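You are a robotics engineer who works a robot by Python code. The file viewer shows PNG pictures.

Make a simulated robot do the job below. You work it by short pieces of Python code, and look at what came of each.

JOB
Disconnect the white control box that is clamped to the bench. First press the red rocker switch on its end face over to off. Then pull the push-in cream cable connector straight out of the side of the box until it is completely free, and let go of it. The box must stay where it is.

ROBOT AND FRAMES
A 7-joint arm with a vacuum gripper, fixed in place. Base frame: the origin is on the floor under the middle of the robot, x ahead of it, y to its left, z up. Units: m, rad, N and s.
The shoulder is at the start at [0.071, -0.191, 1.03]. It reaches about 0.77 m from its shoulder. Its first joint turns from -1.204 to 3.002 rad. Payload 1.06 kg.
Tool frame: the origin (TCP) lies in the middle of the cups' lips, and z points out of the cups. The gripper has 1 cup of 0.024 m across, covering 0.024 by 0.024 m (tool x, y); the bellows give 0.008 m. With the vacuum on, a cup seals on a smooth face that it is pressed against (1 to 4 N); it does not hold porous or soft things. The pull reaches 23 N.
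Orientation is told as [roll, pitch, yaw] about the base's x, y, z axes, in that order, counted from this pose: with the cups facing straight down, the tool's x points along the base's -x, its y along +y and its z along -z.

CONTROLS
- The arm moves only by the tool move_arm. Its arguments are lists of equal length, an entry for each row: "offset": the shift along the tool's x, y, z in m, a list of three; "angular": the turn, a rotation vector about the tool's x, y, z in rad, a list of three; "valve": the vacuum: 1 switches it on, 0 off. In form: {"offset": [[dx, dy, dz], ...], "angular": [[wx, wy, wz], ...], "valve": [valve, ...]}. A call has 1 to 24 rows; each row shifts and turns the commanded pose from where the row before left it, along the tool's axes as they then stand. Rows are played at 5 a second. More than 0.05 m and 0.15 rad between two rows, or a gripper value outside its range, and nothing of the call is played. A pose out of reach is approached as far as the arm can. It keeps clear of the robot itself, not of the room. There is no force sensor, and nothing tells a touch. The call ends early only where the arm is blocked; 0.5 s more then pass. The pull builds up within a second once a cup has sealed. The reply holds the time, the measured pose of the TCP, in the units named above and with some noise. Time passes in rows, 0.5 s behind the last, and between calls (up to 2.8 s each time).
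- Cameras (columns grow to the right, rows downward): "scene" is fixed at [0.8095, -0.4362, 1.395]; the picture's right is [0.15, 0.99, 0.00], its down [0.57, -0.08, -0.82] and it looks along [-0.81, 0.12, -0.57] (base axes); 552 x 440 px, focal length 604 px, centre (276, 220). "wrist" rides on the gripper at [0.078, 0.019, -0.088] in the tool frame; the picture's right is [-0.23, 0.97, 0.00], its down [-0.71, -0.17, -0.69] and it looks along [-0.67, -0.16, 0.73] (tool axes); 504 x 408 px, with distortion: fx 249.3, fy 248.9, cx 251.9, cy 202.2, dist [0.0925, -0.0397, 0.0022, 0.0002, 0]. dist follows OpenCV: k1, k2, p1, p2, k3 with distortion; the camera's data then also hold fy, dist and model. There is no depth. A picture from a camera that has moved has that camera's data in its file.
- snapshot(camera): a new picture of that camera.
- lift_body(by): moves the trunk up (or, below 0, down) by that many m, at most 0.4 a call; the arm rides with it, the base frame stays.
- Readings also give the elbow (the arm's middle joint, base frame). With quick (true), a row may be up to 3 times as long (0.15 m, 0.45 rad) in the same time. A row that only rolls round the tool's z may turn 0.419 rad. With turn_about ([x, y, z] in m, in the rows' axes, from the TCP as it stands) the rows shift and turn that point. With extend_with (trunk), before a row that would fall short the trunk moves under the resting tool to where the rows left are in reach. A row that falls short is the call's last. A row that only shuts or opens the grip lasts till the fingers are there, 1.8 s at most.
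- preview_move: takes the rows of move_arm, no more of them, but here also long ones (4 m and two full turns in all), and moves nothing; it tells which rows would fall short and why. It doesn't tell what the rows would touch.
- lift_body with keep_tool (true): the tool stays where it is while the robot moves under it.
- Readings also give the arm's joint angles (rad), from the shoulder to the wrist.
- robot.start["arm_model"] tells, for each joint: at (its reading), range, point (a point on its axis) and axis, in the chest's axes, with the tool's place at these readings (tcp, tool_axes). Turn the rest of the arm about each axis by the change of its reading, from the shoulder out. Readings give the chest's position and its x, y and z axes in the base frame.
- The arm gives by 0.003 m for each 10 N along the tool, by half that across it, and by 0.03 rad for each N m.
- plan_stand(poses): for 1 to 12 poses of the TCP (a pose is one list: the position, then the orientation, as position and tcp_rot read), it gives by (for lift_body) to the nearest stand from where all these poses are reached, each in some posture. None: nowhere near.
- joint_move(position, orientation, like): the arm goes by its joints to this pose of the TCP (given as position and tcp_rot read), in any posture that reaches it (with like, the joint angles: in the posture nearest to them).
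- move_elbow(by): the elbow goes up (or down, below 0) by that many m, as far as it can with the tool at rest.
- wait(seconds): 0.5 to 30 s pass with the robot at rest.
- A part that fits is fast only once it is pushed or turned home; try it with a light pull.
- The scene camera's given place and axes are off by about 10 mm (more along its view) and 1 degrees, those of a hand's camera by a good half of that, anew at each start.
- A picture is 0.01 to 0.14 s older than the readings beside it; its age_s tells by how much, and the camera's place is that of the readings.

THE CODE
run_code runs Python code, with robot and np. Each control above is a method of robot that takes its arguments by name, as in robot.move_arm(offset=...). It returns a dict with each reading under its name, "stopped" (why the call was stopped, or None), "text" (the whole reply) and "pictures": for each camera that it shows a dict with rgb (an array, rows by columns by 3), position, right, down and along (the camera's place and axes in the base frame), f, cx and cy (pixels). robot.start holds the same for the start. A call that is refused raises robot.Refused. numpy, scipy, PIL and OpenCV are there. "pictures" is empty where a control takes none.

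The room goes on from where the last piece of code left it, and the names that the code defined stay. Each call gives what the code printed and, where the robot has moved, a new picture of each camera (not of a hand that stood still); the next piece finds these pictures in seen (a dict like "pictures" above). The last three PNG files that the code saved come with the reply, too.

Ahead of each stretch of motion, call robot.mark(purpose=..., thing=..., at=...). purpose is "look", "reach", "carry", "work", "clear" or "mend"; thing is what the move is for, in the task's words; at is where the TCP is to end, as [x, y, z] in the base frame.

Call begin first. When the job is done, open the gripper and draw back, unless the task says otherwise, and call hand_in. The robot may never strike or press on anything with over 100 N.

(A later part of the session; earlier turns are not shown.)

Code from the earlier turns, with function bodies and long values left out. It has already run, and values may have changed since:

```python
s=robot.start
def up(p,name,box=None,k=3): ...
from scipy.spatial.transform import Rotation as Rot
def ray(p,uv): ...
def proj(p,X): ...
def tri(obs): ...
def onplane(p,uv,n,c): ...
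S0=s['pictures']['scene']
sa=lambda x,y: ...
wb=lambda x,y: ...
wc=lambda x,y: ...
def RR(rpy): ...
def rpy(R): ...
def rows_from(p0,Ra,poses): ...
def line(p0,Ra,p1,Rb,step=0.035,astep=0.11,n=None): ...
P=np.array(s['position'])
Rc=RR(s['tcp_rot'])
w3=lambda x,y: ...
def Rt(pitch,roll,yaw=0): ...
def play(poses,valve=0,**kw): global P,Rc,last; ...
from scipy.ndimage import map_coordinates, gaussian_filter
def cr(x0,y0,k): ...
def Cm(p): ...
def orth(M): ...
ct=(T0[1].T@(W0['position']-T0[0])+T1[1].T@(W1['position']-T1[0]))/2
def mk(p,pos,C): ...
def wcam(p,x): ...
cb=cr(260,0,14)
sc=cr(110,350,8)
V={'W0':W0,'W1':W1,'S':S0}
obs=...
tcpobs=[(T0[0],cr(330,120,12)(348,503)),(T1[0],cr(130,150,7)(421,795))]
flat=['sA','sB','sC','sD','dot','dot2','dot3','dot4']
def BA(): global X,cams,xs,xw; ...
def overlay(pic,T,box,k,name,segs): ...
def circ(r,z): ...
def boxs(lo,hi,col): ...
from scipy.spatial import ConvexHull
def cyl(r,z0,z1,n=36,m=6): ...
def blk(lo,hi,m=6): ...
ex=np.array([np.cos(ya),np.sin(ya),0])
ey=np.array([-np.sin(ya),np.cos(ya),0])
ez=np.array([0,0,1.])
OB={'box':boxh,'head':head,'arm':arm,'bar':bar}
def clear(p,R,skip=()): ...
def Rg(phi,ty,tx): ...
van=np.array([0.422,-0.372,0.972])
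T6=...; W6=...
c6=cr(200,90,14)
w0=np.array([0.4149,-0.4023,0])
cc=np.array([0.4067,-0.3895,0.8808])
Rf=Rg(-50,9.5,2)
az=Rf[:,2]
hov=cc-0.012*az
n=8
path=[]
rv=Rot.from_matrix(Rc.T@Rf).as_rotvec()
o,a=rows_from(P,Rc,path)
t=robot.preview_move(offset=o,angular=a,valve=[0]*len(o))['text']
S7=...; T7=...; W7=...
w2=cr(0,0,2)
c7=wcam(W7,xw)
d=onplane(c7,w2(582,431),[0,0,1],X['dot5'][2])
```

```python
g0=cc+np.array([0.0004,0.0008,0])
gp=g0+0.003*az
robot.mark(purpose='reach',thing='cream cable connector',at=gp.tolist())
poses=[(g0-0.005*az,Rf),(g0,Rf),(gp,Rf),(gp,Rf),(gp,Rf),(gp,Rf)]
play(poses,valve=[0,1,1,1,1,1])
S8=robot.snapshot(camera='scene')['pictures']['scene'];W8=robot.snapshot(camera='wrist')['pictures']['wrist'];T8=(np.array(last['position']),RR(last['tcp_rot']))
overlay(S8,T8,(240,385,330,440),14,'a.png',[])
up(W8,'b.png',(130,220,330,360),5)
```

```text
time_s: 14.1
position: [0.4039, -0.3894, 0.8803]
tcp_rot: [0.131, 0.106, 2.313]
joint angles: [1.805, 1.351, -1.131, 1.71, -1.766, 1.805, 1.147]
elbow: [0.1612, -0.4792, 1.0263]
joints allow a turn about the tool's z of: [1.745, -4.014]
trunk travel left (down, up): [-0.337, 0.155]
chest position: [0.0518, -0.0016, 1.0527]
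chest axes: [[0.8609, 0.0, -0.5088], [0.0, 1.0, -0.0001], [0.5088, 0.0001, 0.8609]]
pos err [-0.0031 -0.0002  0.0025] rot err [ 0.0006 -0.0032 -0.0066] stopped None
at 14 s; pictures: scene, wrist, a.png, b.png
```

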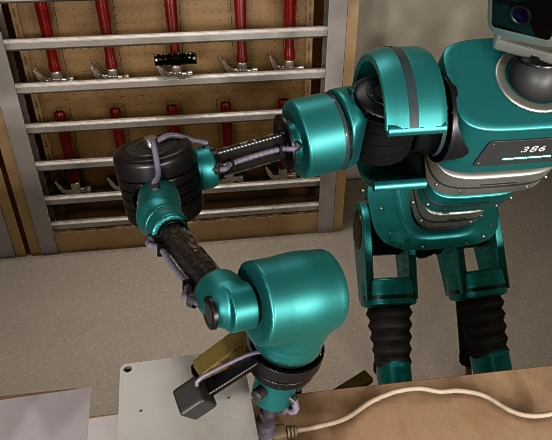

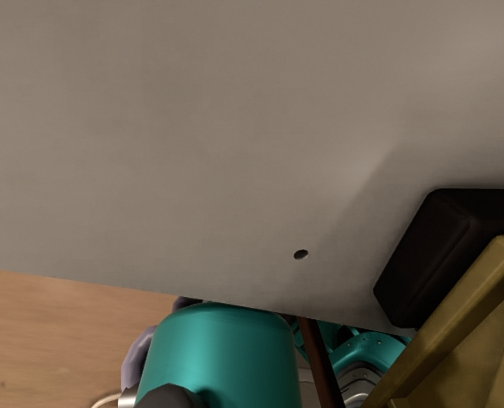

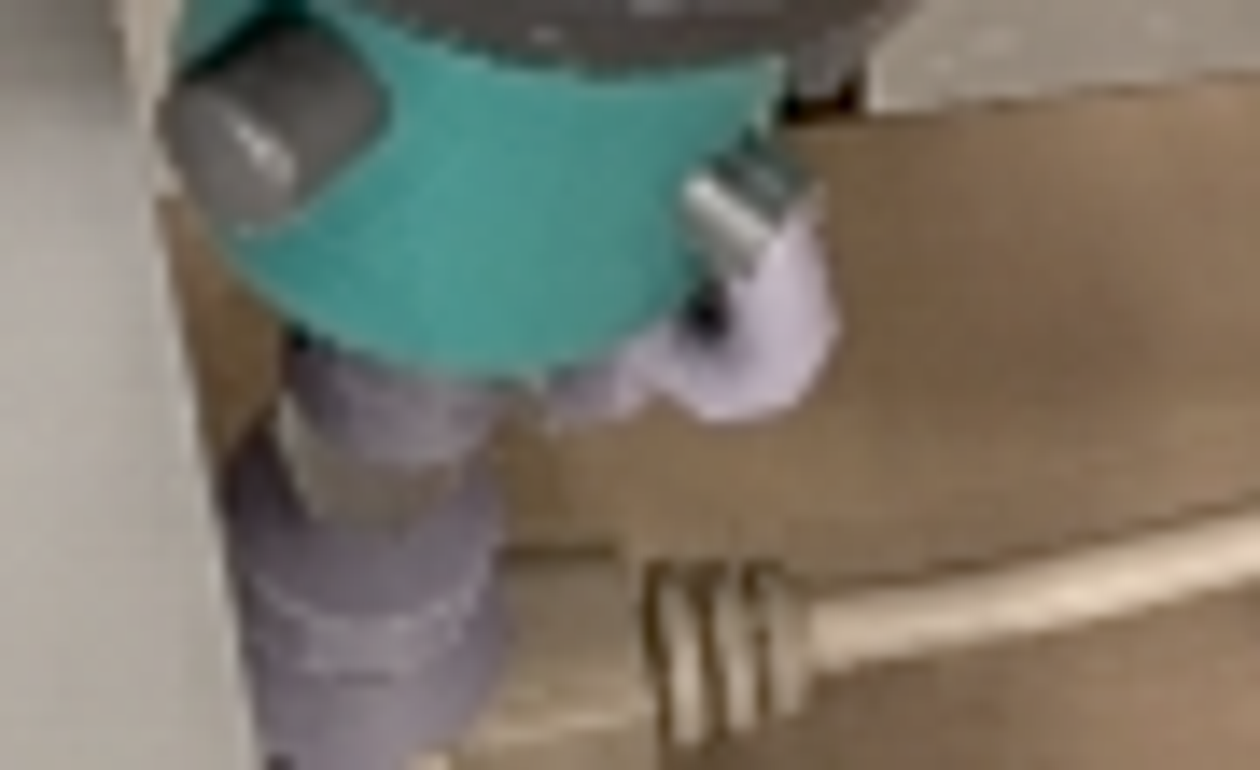

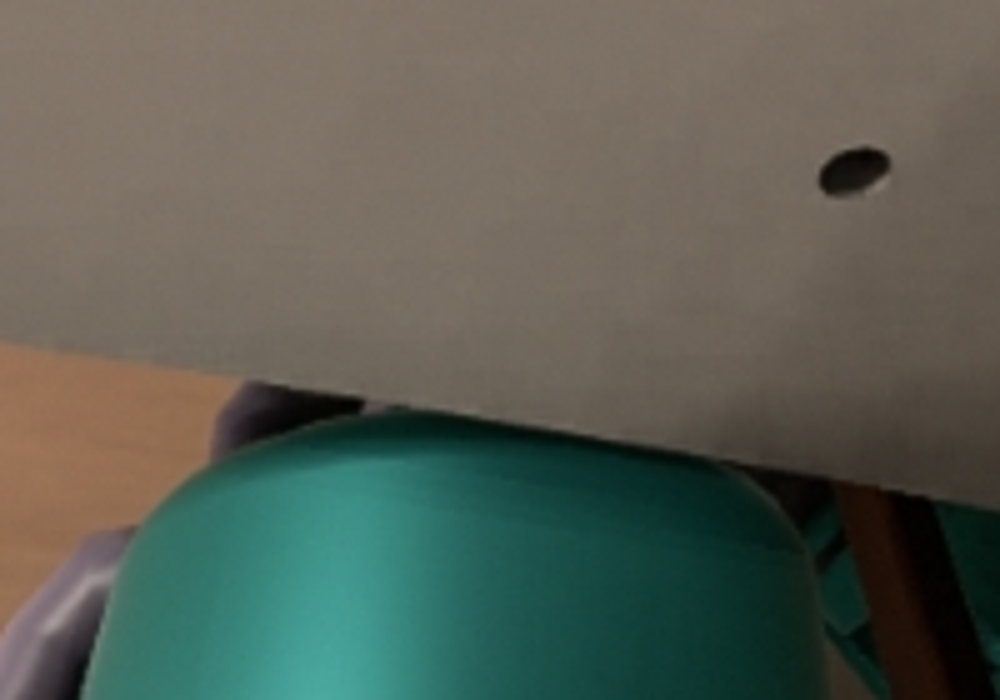

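```python
def dotc(p,guess,rad=10):
    g=p['rgb'].astype(float).mean(2);u,v=np.round(guess).astype(int);sub=g[v-rad:v+rad+1,u-rad:u+rad+1]
    w=np.clip(np.median(sub)-sub-12,0,25);yy,xx=np.mgrid[-rad:rad+1,-rad:rad+1]
    return np.array([u+(w*xx).sum()/w.sum(),v+(w*yy).sum()/w.sum()])
def edgepts(p,us,vf):
    im=p['rgb'].astype(float);c=im[...,0]-im[...,2];out=[]
    for u in us:
        v0=int(vf(u));col=gaussian_filter(c[v0-8:v0+9,u-2:u+3].mean(1),0.8);gr=np.gradient(col);i=np.argmax(gr[1:-1])+1
        out.append((u,v0-8+i+0.5*(gr[i-1]-gr[i+1])/(gr[i-1]-2*gr[i]+gr[i+1])))
    return out
for nm,W,T,gs in(('7',W7,T7,(291,215)),('8',W8,T8,(300,254))):
    uv=dotc(W,gs);c=wcam(W,xw);d=onplane(c,uv,[0,0,1],X['dot5'][2]);print(nm,uv,d,T[0])
print('pad corner',tri([(wcam(W7,xw),w2(709,501)),(wcam(W8,xw),(373,290)),(cams['W6'],w3(931,600))]))
print([onplane(wcam(W8,xw),q,[0,0,1],0.9395) for q in [(0,271),(170,294),(390,333)]])
for i in range(3):
    r=robot.snapshot(camera='wrist');print(r.get('position'),r.get('time_s'),dotc(r['pictures']['wrist'],(300,254)),r['pictures']['wrist']['position'])
overlay(S8,T8,(240,385,310,440),14,'a.png',[('red',circ(.0125,0)),('red',circ(.02,-.055))])
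```

```text
7 [290.6820623  215.19830827] [ 0.4082 -0.4227  0.9394] [ 0.4062 -0.3887  0.8912]
8 [300.22206965 253.83859693] [ 0.4087 -0.4234  0.9394] [ 0.4039 -0.3894  0.8803]
pad corner (array([ 0.3845, -0.4199,  0.94  ]), [0.0004, 0.0008, 0.0012])
[array([ 0.4565, -0.4006,  0.9395]), array([ 0.4284, -0.4027,  0.9395]), array([ 0.3655, -0.4064,  0.9395])]
None None [300.22431295 253.84463976] [ 0.4464 -0.4447  0.9753]
None None [300.23093089 253.84114229] [ 0.4464 -0.4447  0.9753]
None None [300.23233696 253.84202075] [ 0.4464 -0.4447  0.9753]
at 14 s; pictures: a.png
```

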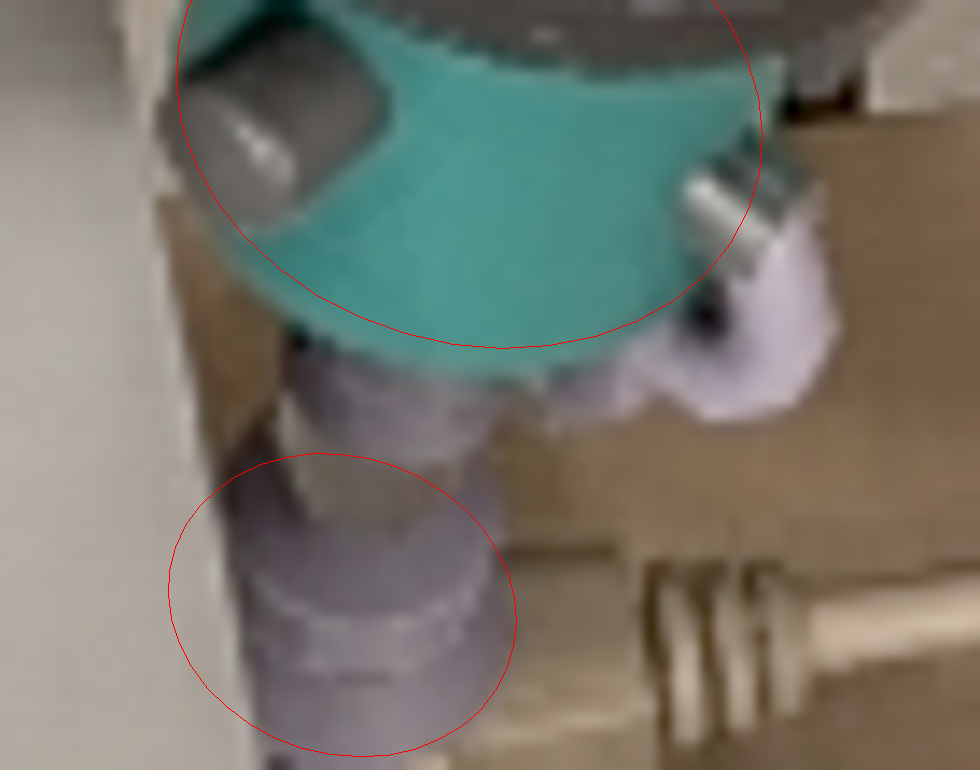

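```python
print(W8['position']-T8[1]@ct, W7['position']-T7[1]@ct)
ya=0.052;ey=np.array([-np.sin(ya),np.cos(ya),0])
robot.mark(purpose='work',thing='cream cable connector',at=(gp+0.035*ey).tolist())
play([(gp+d*ey,Rf) for d in (0.002,0.004,0.006,0.008,0.010)],valve=1)
S9=robot.snapshot(camera='scene')['pictures']['scene'];W9=robot.snapshot(camera='wrist')['pictures']['wrist'];T9=(np.array(last['position']),RR(last['tcp_rot']))
overlay(S9,T9,(240,385,330,440),14,'a.png',[])
up(W9,'b.png',(130,220,330,360),5)
```

```text
[ 0.40464151 -0.38996053  0.87921237] [ 0.40508222 -0.38897442  0.89191851]
time_s: 15.4
position: [0.4053, -0.385, 0.8765]
tcp_rot: [0.131, 0.104, 2.312]
joint angles: [1.799, 1.346, -1.131, 1.723, -1.766, 1.803, 1.168]
elbow: [0.1617, -0.4802, 1.0246]
joints allow a turn about the tool's z of: [1.745, -4.189]
trunk travel left (down, up): [-0.337, 0.155]
chest position: [0.0529, -0.0001, 1.0528]
chest axes: [[0.8607, 0.0006, -0.5091], [0.0, 1.0, 0.0012], [0.5091, -0.001, 0.8607]]
pos err [-0.0012 -0.0058 -0.0013] rot err [ 0.0021 -0.0019 -0.0076] stopped None
at 15 s; pictures: scene, wrist, a.png, b.png
```

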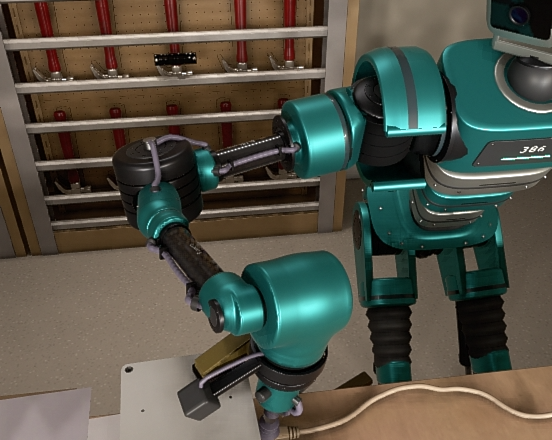

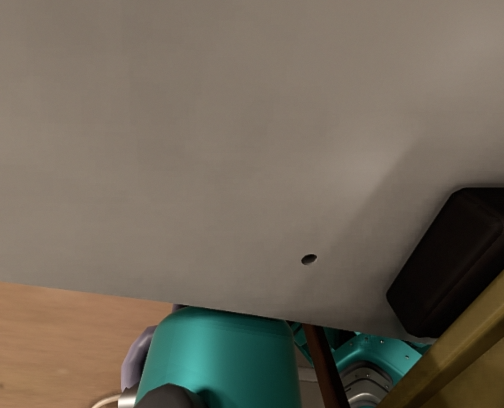

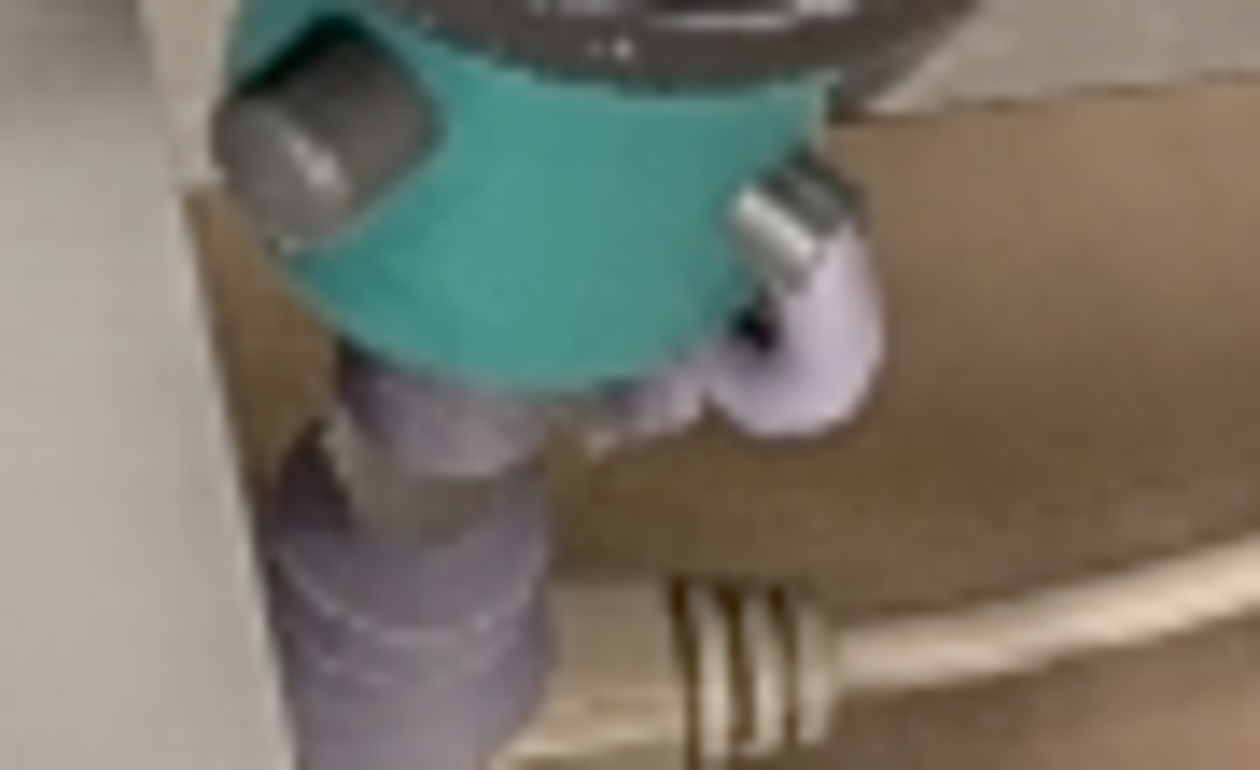

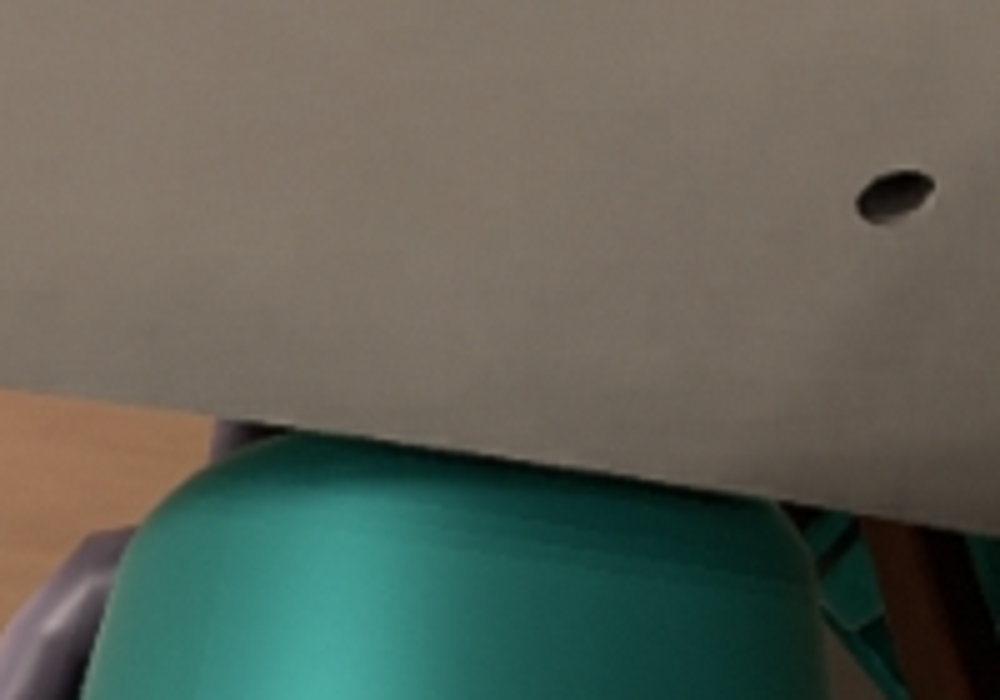

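```python
def boxstate(S):
    out={}
    for n,gs,rad in(('sA',obs['sA']['S'],7),('dot',obs['dot']['S'],5),('dot5',obs['dot5']['S'],5)):
        uv=dotc(S,gs,rad);out[n]=(uv.round(2),onplane(cams['S'],uv,[0,0,1],0.9395))
    return out
for S in (S0,S7,S8,S9): print(boxstate(S))
def edge(S):
    g=S['rgb'].astype(float).mean(2);o=[]
    for v in range(402,440,6):
        row=g[v,246:266];gr=np.gradient(row);i=np.argmin(gr[1:-1])+1
        o.append(round(246+i+0.5*(gr[i-1]-gr[i+1])/(gr[i-1]-2*gr[i]+gr[i+1]),2))
    return o
for S in (S0,S7,S8,S9): print(edge(S))
uv=dotc(W9,(308,259));print(onplane(wcam(W9,xw),uv,[0,0,1],0.9394),W9['position']-T9[1]@ct)
d=np.abs(S9['rgb'].astype(int)-S8['rgb']).max(2).clip(0,60)*4
up({'rgb':d.astype(np.uint8)},'a.png',(0,280,552,440),3)
im=np.vstack([S8['rgb'][340:440,100:360],S9['rgb'][340:440,100:360]]);up({'rgb':im},'b.png',None,6)
```

```text
{'sA': (array([126.03, 366.5 ]), array([ 0.3593, -0.5184,  0.9395])), 'dot': (array([140.47, 410.03]), array([ 0.4132, -0.5023,  0.9395])), 'dot5': (array([227.31, 395.47]), array([ 0.4078, -0.4234,  0.9395]))}
{'sA': (array([126.12, 366.56]), array([ 0.3594, -0.5183,  0.9395])), 'dot': (array([140.44, 410.22]), array([ 0.4134, -0.5023,  0.9395])), 'dot5': (array([227.48, 394.67]), array([ 0.4069, -0.4232,  0.9395]))}
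{'sA': (array([126.08, 366.44]), array([ 0.3592, -0.5184,  0.9395])), 'dot': (array([140.33, 410.11]), array([ 0.4132, -0.5024,  0.9395])), 'dot5': (array([227.81, 394.86]), array([ 0.4072, -0.4229,  0.9395]))}
{'sA': (array([125.93, 366.99]), array([ 0.3599, -0.5185,  0.9395])), 'dot': (array([142.33, 410.11]), array([ 0.4135, -0.5006,  0.9395])), 'dot5': (array([228.73, 394.43]), array([ 0.4068, -0.422 ,  0.9395]))}
[np.float64(251.48), np.float64(252.5), np.float64(253.74), np.float64(254.78), np.float64(255.8), np.float64(256.97), np.float64(257.98)]
[np.float64(251.37), np.float64(252.59), np.float64(253.79), np.float64(254.92), np.float64(255.87), np.float64(257.01), np.float64(258.27)]
[np.float64(251.12), np.float64(252.38), np.float64(253.67), np.float64(254.73), np.float64(255.78), np.float64(256.79), np.float64(257.9)]
[np.float64(253.12), np.float64(254.32), np.float64(255.7), np.float64(256.91), np.float64(258.01), np.float64(259.2), np.float64(260.39)]
[ 0.4079 -0.4196  0.9394] [ 0.40426662 -0.38507714  0.8770497 ]
at 15 s; pictures: a.png, b.png
```

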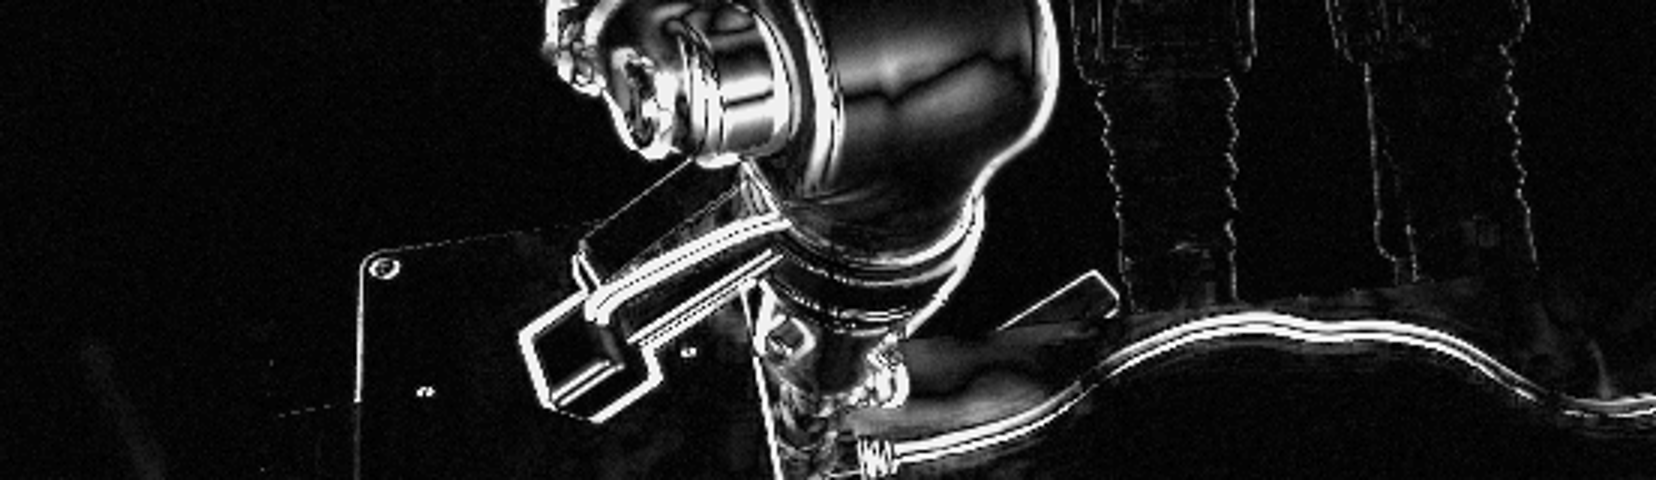

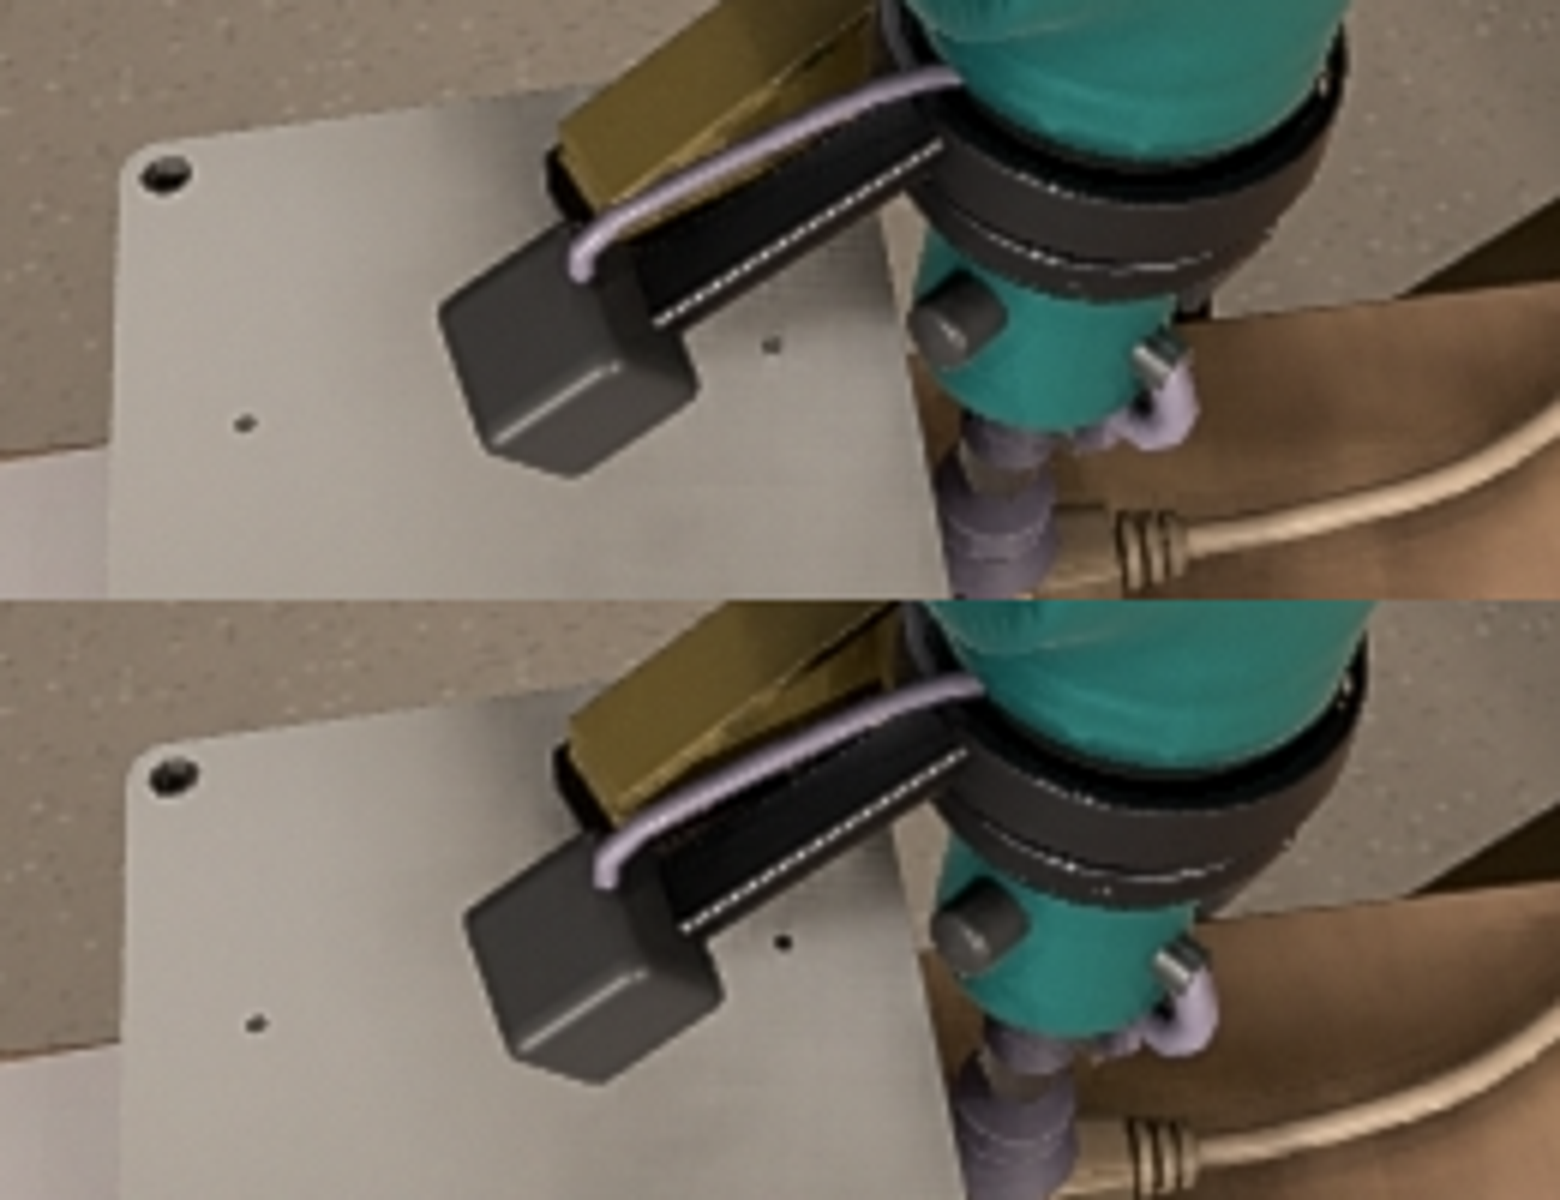

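```python
def ribs(S,ref=None):
    pass
def look(tag,prev):
    S=robot.snapshot(camera='scene')['pictures']['scene'];W=robot.snapshot(camera='wrist')['pictures']['wrist']
    print('edge',np.array(edge(S))-edge(S0),'dot',dotc(S,obs['dot']['S'],5)-dotc(S0,obs['dot']['S'],5),'tcp(cam)',(W['position']-RR(last['tcp_rot'])@ct).round(4),'cmd',P.round(4))
    im=np.vstack([q['rgb'][400:440,245:345] for q in (S7,prev,S)]);im=np.clip((im/255.)**0.7*300-30,0,255).astype(np.uint8);up({'rgb':im},'a.png',None,11)
    return S,W
q=gp+0.0065*ey+0.005*ez
robot.mark(purpose='mend',thing='cream cable connector',at=q.tolist())
play([(gp+0.008*ey+0.0015*ez,Rf),(gp+0.0065*ey+0.0035*ez,Rf),(q,Rf)],valve=1)
S10,W10=look(10,S9)
```

```text
time_s: 16.3
position: [0.4059, -0.3854, 0.8776]
tcp_rot: [0.134, 0.102, 2.32]
joint angles: [1.803, 1.344, -1.129, 1.721, -1.765, 1.81, 1.157]
elbow: [0.1619, -0.4793, 1.0265]
joints allow a turn about the tool's z of: [1.745, -4.014]
trunk travel left (down, up): [-0.337, 0.155]
chest position: [0.0533, 0.0003, 1.0528]
chest axes: [[0.8605, 0.0004, -0.5095], [0.0, 1.0, 0.0008], [0.5095, -0.0007, 0.8605]]
pos err [-0.0008 -0.0027 -0.0052] rot err [0.0015 0.0017 0.0001] stopped None
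edge [1.67 2.04 2.   2.19 2.42 2.45 2.59] dot [1.83513732 0.52756142] tcp(cam) [ 0.4041 -0.3875  0.8788] cmd [ 0.4067 -0.3827  0.8828]
at 16 s; pictures: scene, wrist, a.png
```

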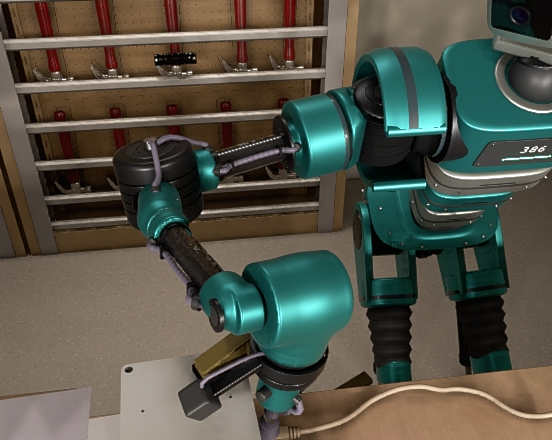

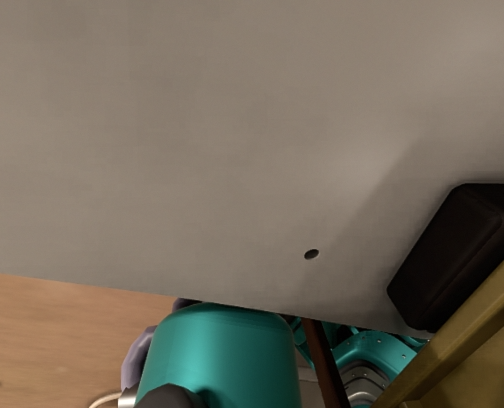

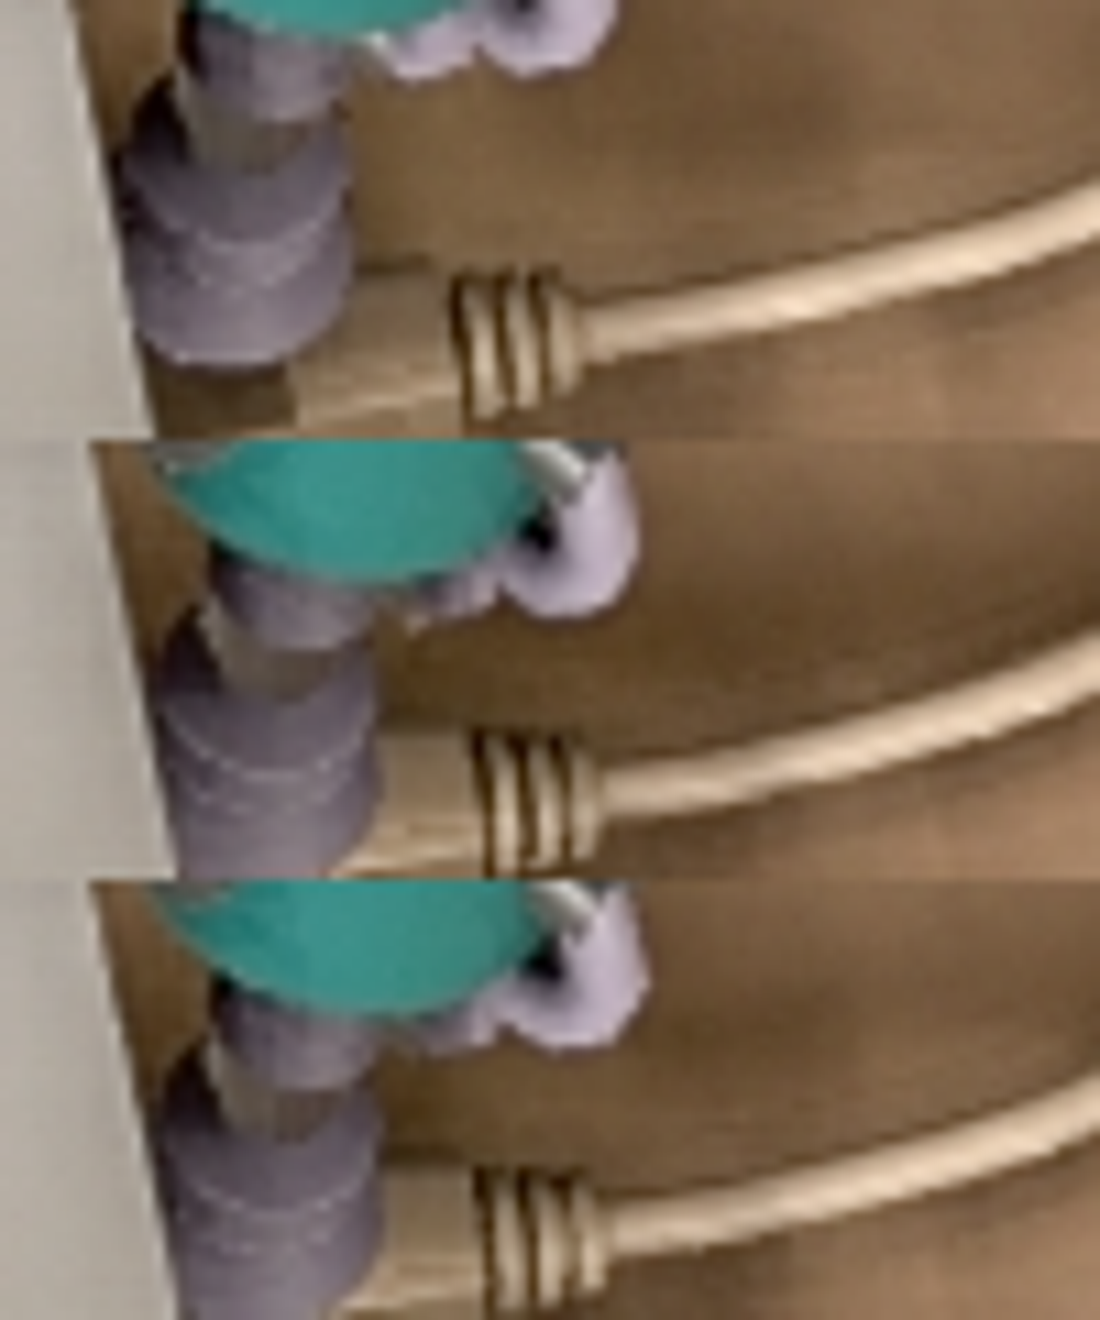

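```python
def avgsnap(cam,n=6):
    ps=[robot.snapshot(camera=cam)['pictures'][cam] for _ in range(n)];q=dict(ps[0]);q['rgb']=np.mean([p['rgb'] for p in ps],0).astype(np.uint8);return q
S10=avgsnap('scene')
from scipy.optimize import minimize
def reg(A,B,box,init=(0,0)):
    a=gaussian_filter(A['rgb'].astype(float).mean(2),.6);b=gaussian_filter(B['rgb'].astype(float).mean(2),.6)
    yy,xx=np.mgrid[box[1]:box[3],box[0]:box[2]];t=a[yy,xx];t=(t-t.mean())/t.std()
    def f(d):
        w=map_coordinates(b,[yy+d[1],xx+d[0]],order=1,mode='nearest');return 1-((w-w.mean())/w.std()*t).mean()
    best=min(((f((dx,dy)),dx,dy) for dx in np.arange(-3,3.1,.5)+init[0] for dy in np.arange(-3,3.1,.5)+init[1]))
    r=minimize(f,best[1:],method='Nelder-Mead',options=dict(xatol=.01,initial_simplex=[best[1:],np.add(best[1:],(.3,0)),np.add(best[1:],(0,.3))]));return r.x.round(2).tolist(),round(r.fun,3)
def cable(S,us=(302,308,315,325,335,345,360,380,400,420,460)):
    g=S['rgb'].astype(float).mean(2);o=[]
    for u in us:
        col=gaussian_filter(g[378:440,u],.8);i=np.argmax(col[1:-1])+1;o.append(378+i+0.5*(col[i-1]-col[i+1])/(col[i-1]-2*col[i]+col[i+1]))
    return np.array(o)
for nm,S in(('7',S7),('8',S8),('9',S9),('10',S10)):
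    print(nm,'ribs',reg(S0,S,(284,422,301,437),(1,1)),'screw',reg(S0,S,(117,361,136,378)),'dot',reg(S0,S,(135,405,147,416)),'dot5',reg(S0,S,(223,392,235,403)),'handle',reg(S0,S,(350,367,376,385)))
    print((cable(S)-cable(S0)).round(1))
for nm,S in(('9',S9),('10',S10)): print(nm,'hand',reg(S8,S,(250,386,266,400),(2,1)),'camcube',reg(S8,S,(172,392,215,420),(3,1)))
im=np.vstack([q['rgb'][412:440,250:320] for q in (S0,S8,S10)]);im=np.clip((im/255.)**0.7*340-50,0,255).astype(np.uint8);up({'rgb':im},'a.png',None,16)
```

```text
7 ribs ([-0.01, 0.28], np.float64(0.041)) screw ([-0.13, 0.26], np.float64(0.006)) dot ([0.03, 0.15], np.float64(0.007)) dot5 ([0.0, 0.0], np.float64(0.02)) handle ([0.13, -0.2], np.float64(0.036))
[ 0.2 -0.1 -0.  -0.1  0.1 -0.  -0.  -0.   0.   0.   0. ]
8 ribs ([-0.08, 0.39], np.float64(0.028)) screw ([-0.0, 0.03], np.float64(0.001)) dot ([-0.06, 0.05], np.float64(0.003)) dot5 ([0.0, 0.01], np.float64(0.037)) handle ([0.16, -0.01], np.float64(0.018))
[ 0.1 -0.   0.   0.   0.  -0.   0.1 -0.   0.  -0.   0. ]
9 ribs ([2.0, 1.87], np.float64(0.093)) screw ([1.23, 0.25], np.float64(0.008)) dot ([1.82, 0.11], np.float64(0.005)) dot5 ([1.93, -0.29], np.float64(0.022)) handle ([-0.1, 1.11], np.float64(0.034))
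[ 2.1  2.3  2.1  2.1  1.6  1.3  0.5 -1.2 -2.2 -2.5 -1.9]
10 ribs ([2.28, 1.78], np.float64(0.124)) screw ([1.12, 0.49], np.float64(0.012)) dot ([1.81, 0.39], np.float64(0.015)) dot5 ([1.99, -0.44], np.float64(0.037)) handle ([-0.05, 0.96], np.float64(0.031))
[-20.1   2.2   2.    2.    1.4   1.2   0.7  -0.8  -1.8  -1.8  -1.8]
9 hand ([3.73, 1.06], np.float64(0.031)) camcube ([4.26, 1.08], np.float64(0.003))
10 hand ([4.33, 0.62], np.float64(0.027)) camcube ([5.02, 1.35], np.float64(0.003))
at 16 s; pictures: a.png
```

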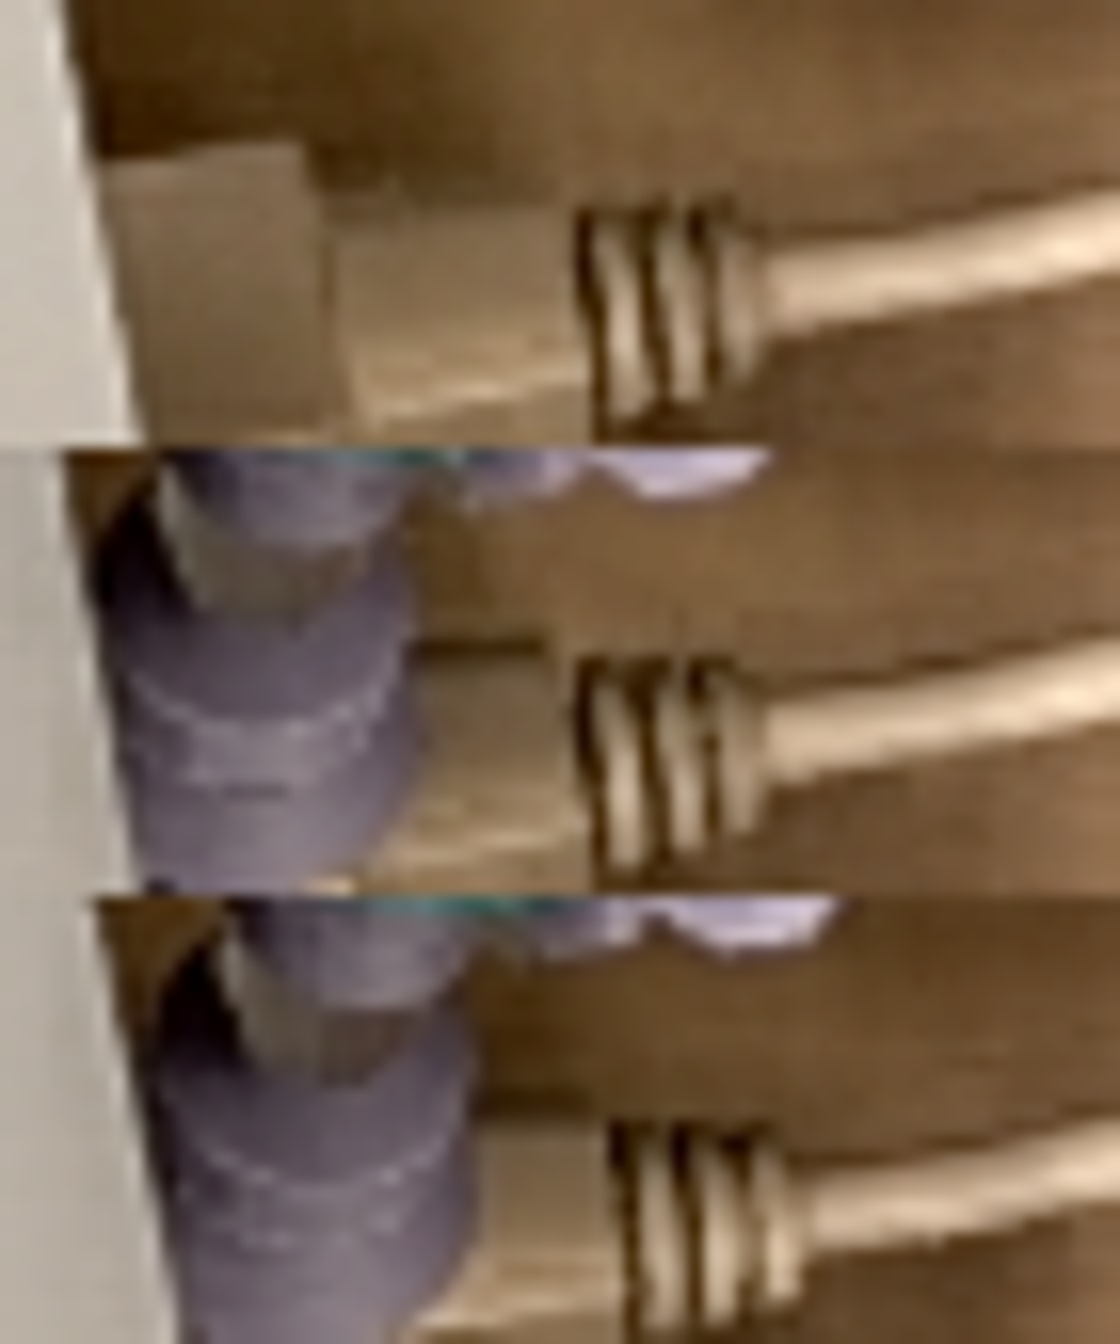

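```python
last=robot.wait(seconds=0.5);print(last['text'])
S11,W11=look(11,S10)
def rep(S,ref=S8):
    print('ribs',reg(S0,S,(284,422,301,437),(2,1)),'dot',reg(S0,S,(135,405,147,416),(1,0)),'screw',reg(S0,S,(117,361,136,378),(1,0)),'hand',reg(ref,S,(250,386,266,400),(4,0)),'camcube',reg(ref,S,(172,392,215,420),(5,0)))
rep(S11);print(dotc(W10,(311,254)),dotc(W11,(311,254)))
```

```text
time_s: 16.8
position: [0.4059, -0.3854, 0.8781]
tcp_rot: [0.134, 0.102, 2.32]
joint angles: [1.803, 1.344, -1.129, 1.721, -1.765, 1.81, 1.157]
elbow: [0.1619, -0.4793, 1.0265]
trunk travel left (down, up): [-0.337, 0.155]
chest position: [0.0533, 0.0003, 1.0528]
chest axes: [[0.8605, 0.0004, -0.5094], [0.0, 1.0, 0.0008], [0.5094, -0.0007, 0.8605]]
edge [1.76 2.06 2.13 2.31 2.42 2.68 2.64] dot [1.95527386 0.5518059 ] tcp(cam) [ 0.4041 -0.3875  0.8792] cmd [ 0.4067 -0.3827  0.8828]
ribs ([2.31, 1.7], np.float64(0.136)) dot ([1.89, 0.41], np.float64(0.017)) screw ([1.17, 0.51], np.float64(0.007)) hand ([4.4, 0.2], np.float64(0.02)) camcube ([5.03, 0.86], np.float64(0.003))
[310.90068374 253.73612238] [309.99902582 251.15501705]
at 17 s; pictures: scene, wrist, a.png
```

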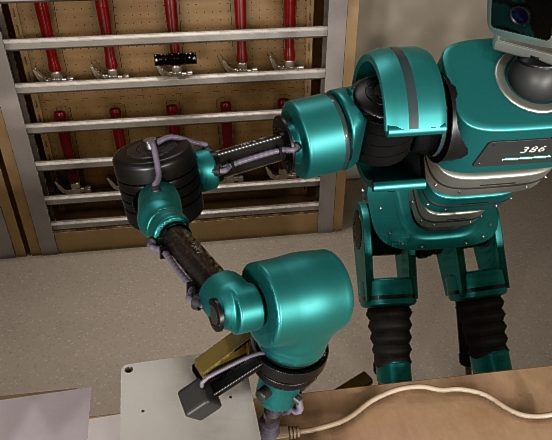

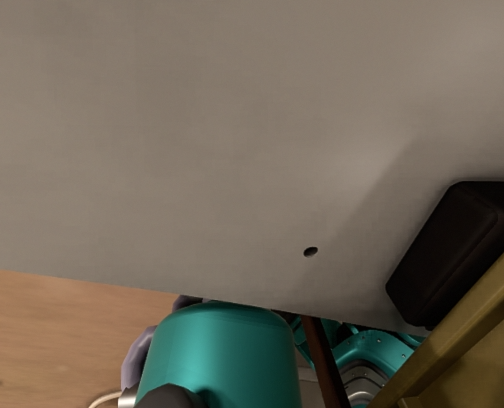

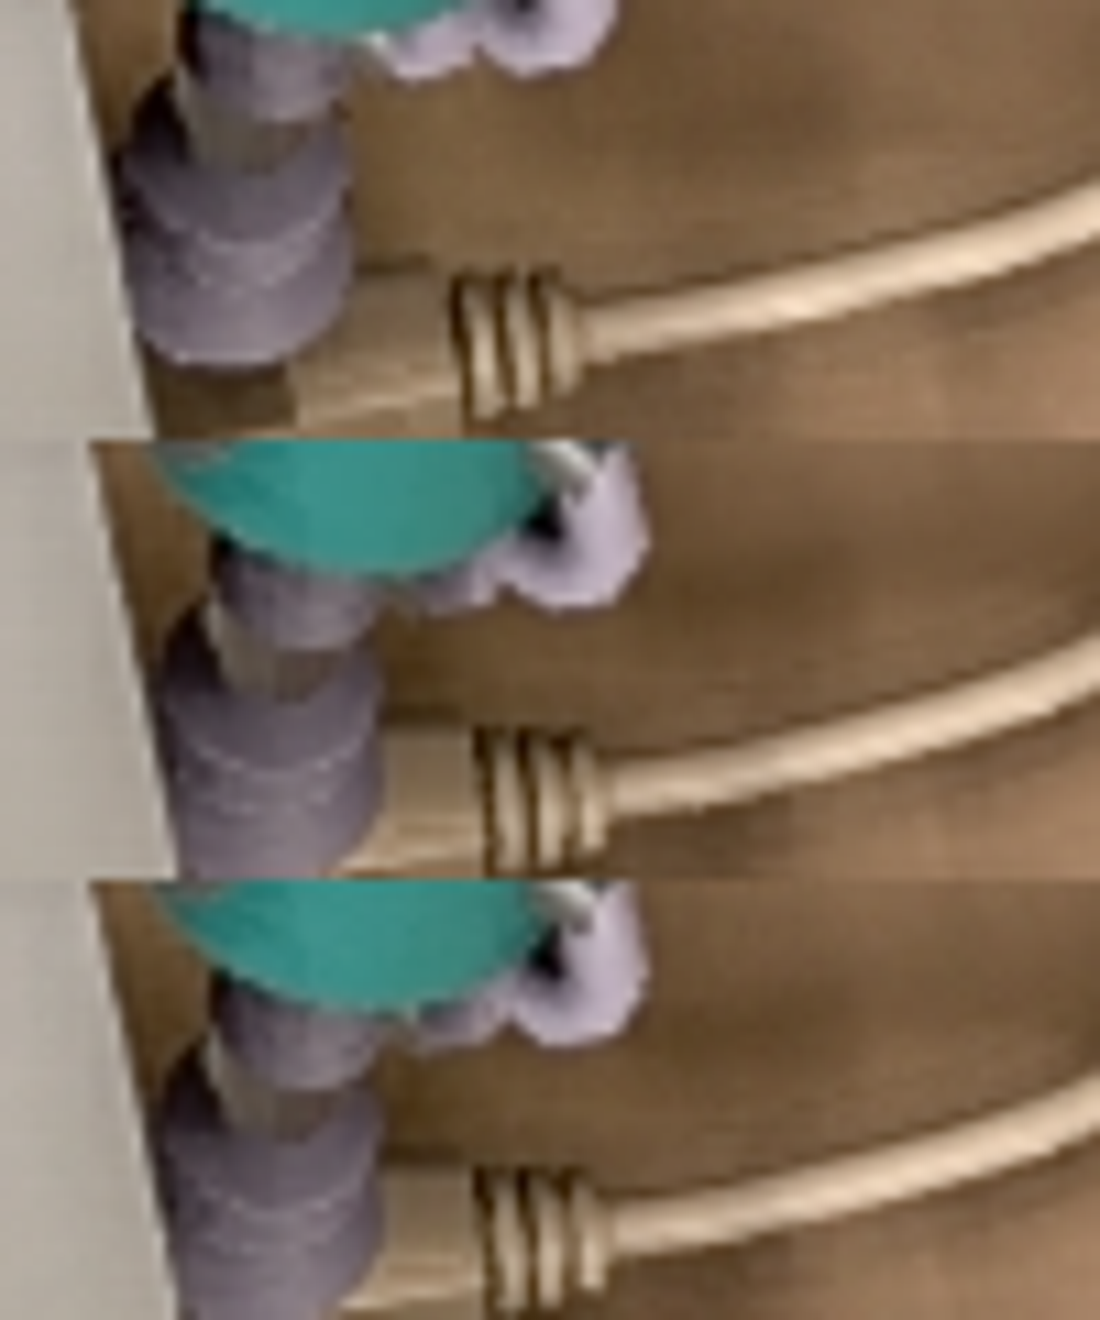

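```python
am=s['arm_model']
def FK(q,cp,ca):
    p=np.array(am['tcp']);R=np.array(am['tool_axes']).T
    for i in range(6,-1,-1):
        Q=Rot.from_rotvec(np.array(am['axis'][i])*(q[i]-am['at'][i])).as_matrix();c=np.array(am['point'][i]);p=c+Q@(p-c);R=Q@R
    C=np.array(ca).T;return np.array(cp)+C@p,C@R
data=[('6',[2.023,1.237,-1.119,1.592,-1.691,2.019,0.173],[0.0503,-0.0005,1.0595],[[0.866,0.0001,-0.5001],[0,1,0.0002],[0.5001,-0.0001,0.866]],[0.4206,-0.3718,0.971],van),
('7',[1.806,1.344,-1.131,1.703,-1.763,1.817,1.145],[0.0504,-0.0002,1.0594],[[0.8658,0,-0.5003],[0,1,-0.0001],[0.5003,0.0001,0.8658]],[0.4062,-0.3887,0.8912],hov),
('8',[1.805,1.351,-1.131,1.71,-1.766,1.805,1.147],[0.0518,-0.0016,1.0527],[[0.8609,0,-0.5088],[0,1,-0.0001],[0.5088,0.0001,0.8609]],[0.4039,-0.3894,0.8803],gp),
('9',[1.799,1.346,-1.131,1.723,-1.766,1.803,1.168],[0.0529,-0.0001,1.0528],[[0.8607,0.0006,-0.5091],[0,1,0.0012],[0.5091,-0.001,0.8607]],[0.4053,-0.385,0.8765],gp+.01*ey),
('10',[1.803,1.344,-1.129,1.721,-1.765,1.81,1.157],[0.0533,0.0003,1.0528],[[0.8605,0.0004,-0.5094],[0,1,0.0008],[0.5094,-0.0007,0.8605]],[0.4059,-0.3854,0.8781],P)]
for n,q,cp,ca,m,c in data:
    p,R=FK(q,cp,ca);print(n,'fk-cmd',((p-c)*1000).round(1),'meas-fk',((m-p)*1000).round(1),'rot',Rot.from_matrix(R@Rf.T).as_rotvec().round(4))
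```

```text
6 fk-cmd [-1.4  0.5 -2.3] meas-fk [-0.  -0.3  1.3] rot [0.0805 0.1347 0.9497]
7 fk-cmd [-1.9 -1.2 -2.6] meas-fk [1.  0.  1.1] rot [ 0.003   0.0017 -0.0059]
8 fk-cmd [-1.8 -1.8  1.9] meas-fk [-1.3  1.6  0.6] rot [ 0.0009 -0.0008 -0.0064]
9 fk-cmd [-1.  -5.2 -0.8] meas-fk [-0.2 -0.6 -0.5] rot [ 0.002  -0.001  -0.0092]
10 fk-cmd [-0.6 -1.3 -3.9] meas-fk [-0.1 -1.4 -0.9] rot [0.0019 0.0023 0.0005]
at 17 s; pictures: none, as the robot has not moved
```

```python
def relbox(W,Rm,vf,dg):
    c=wcam(W,xw);tcp=W['position']-Rm@ct
    E=np.array([onplane(c,q,[0,0,1],0.9395) for q in edgepts(W,(10,50,90,130,160),vf)])
    print(E.round(4).tolist())
    d=onplane(c,dotc(W,dg),[0,0,1],0.9394)
    print('tcp',tcp.round(4),'dot5',d,'tcp-dot5 along ey',round((tcp-d)@ey,4),'along ex',round((tcp-d)@ex,4))
    b=tcp-0.055*Rm[:,2];print('body bottom centre',b.round(4),'gap by dot',round((b-d)@ey-0.0203-0.02,4),'gap by edge',round((b-E[-1])@ey-0.02,4))
relbox(W7,T7[1],lambda u:215+0.197*u,(291,215))
relbox(W8,T8[1],lambda u:271+0.135*u,(300,254))
relbox(W11,RR(last['tcp_rot']),lambda u:271+0.125*u,(310,251))
print((w0-X['dot5'])@ey)
```

```text
[[0.4625, -0.3992, 0.9395], [0.4558, -0.3996, 0.9395], [0.4484, -0.4, 0.9395], [0.4402, -0.4005, 0.9395], [0.4334, -0.4009, 0.9395]]
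tcp [ 0.4051 -0.389   0.8919] dot5 [ 0.4082 -0.4227  0.9394] tcp-dot5 along ey 0.0338 along ex -0.0016
body bottom centre [ 0.4066 -0.38    0.9462] gap by dot 0.0024 gap by edge 0.0023
[[0.4552, -0.4011, 0.9395], [0.4494, -0.4014, 0.9395], [0.4432, -0.4017, 0.9395], [0.4362, -0.4021, 0.9395], [0.4304, -0.4025, 0.9395]]
tcp [ 0.4046 -0.39    0.8792] dot5 [ 0.4087 -0.4234  0.9394] tcp-dot5 along ey 0.0336 along ex -0.0026
body bottom centre [ 0.406  -0.3809  0.9334] gap by dot 0.0023 gap by edge 0.0029
[[0.4549, -0.3989, 0.9395], [0.4493, -0.3992, 0.9395], [0.4431, -0.3996, 0.9395], [0.4362, -0.4001, 0.9395], [0.4305, -0.4005, 0.9395]]
tcp [ 0.4041 -0.3875  0.8792] dot5 [ 0.4073 -0.4223  0.9394] tcp-dot5 along ey 0.035 along ex -0.0017
body bottom centre [ 0.4057 -0.3784  0.9334] gap by dot 0.0036 gap by edge 0.0034
0.020223441586689078
at 17 s; pictures: none, as the robot has not moved
```

```python
Rf2=Rot.from_rotvec(np.radians(2)*ex).as_matrix()@Rf
print(Rf[:,2],Rf2[:,2])
q=P+0.004*ez
robot.mark(purpose='mend',thing='cream cable connector',at=q.tolist())
play(line(P,Rc,q,Rf2,n=3),valve=1)
S12,W12=look(12,S11);rep(S12)
relbox(W12,RR(last['tcp_rot']),lambda u:265+0.13*u,(308,245))
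```

```text
[-0.0274479  -0.16638238 -0.98567922] [-0.02896542 -0.13191554 -0.99083767]
time_s: 17.8
position: [0.4055, -0.3848, 0.8816]
tcp_rot: [0.114, 0.073, 2.317]
joint angles: [1.801, 1.349, -1.121, 1.702, -1.733, 1.806, 1.141]
elbow: [0.1603, -0.4797, 1.0296]
joints allow a turn about the tool's z of: [1.745, -4.014]
trunk travel left (down, up): [-0.337, 0.155]
chest position: [0.0532, -0.0014, 1.0521]
chest axes: [[0.8604, 0.0004, -0.5097], [0.0, 1.0, 0.0007], [0.5097, -0.0006, 0.8604]]
pos err [-0.0012 -0.0021 -0.0052] rot err [ 0.0015  0.0053 -0.0011] stopped None
edge [1.71 2.02 1.99 2.24 2.43 2.48 2.41] dot [1.83315591 0.51665522] tcp(cam) [ 0.4042 -0.3862  0.8823] cmd [ 0.4067 -0.3827  0.8868]
ribs ([2.72, 0.17], np.float64(0.083)) dot ([1.81, 0.4], np.float64(0.014)) screw ([1.16, 0.51], np.float64(0.009)) hand ([1.71, -0.6], np.float64(0.007)) camcube ([0.24, 1.56], np.float64(0.006))
[[0.4567, -0.3972, 0.9395], [0.4507, -0.3976, 0.9395], [0.4441, -0.3981, 0.9395], [0.4369, -0.3986, 0.9395], [0.4308, -0.399, 0.9395]]
tcp [ 0.4042 -0.3862  0.8823] dot5 [ 0.4071 -0.4211  0.9394] tcp-dot5 along ey 0.035 along ex -0.0014
body bottom centre [ 0.4061 -0.379   0.9368] gap by dot 0.0018 gap by edge 0.0012
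at 18 s; pictures: scene, wrist, a.png
```

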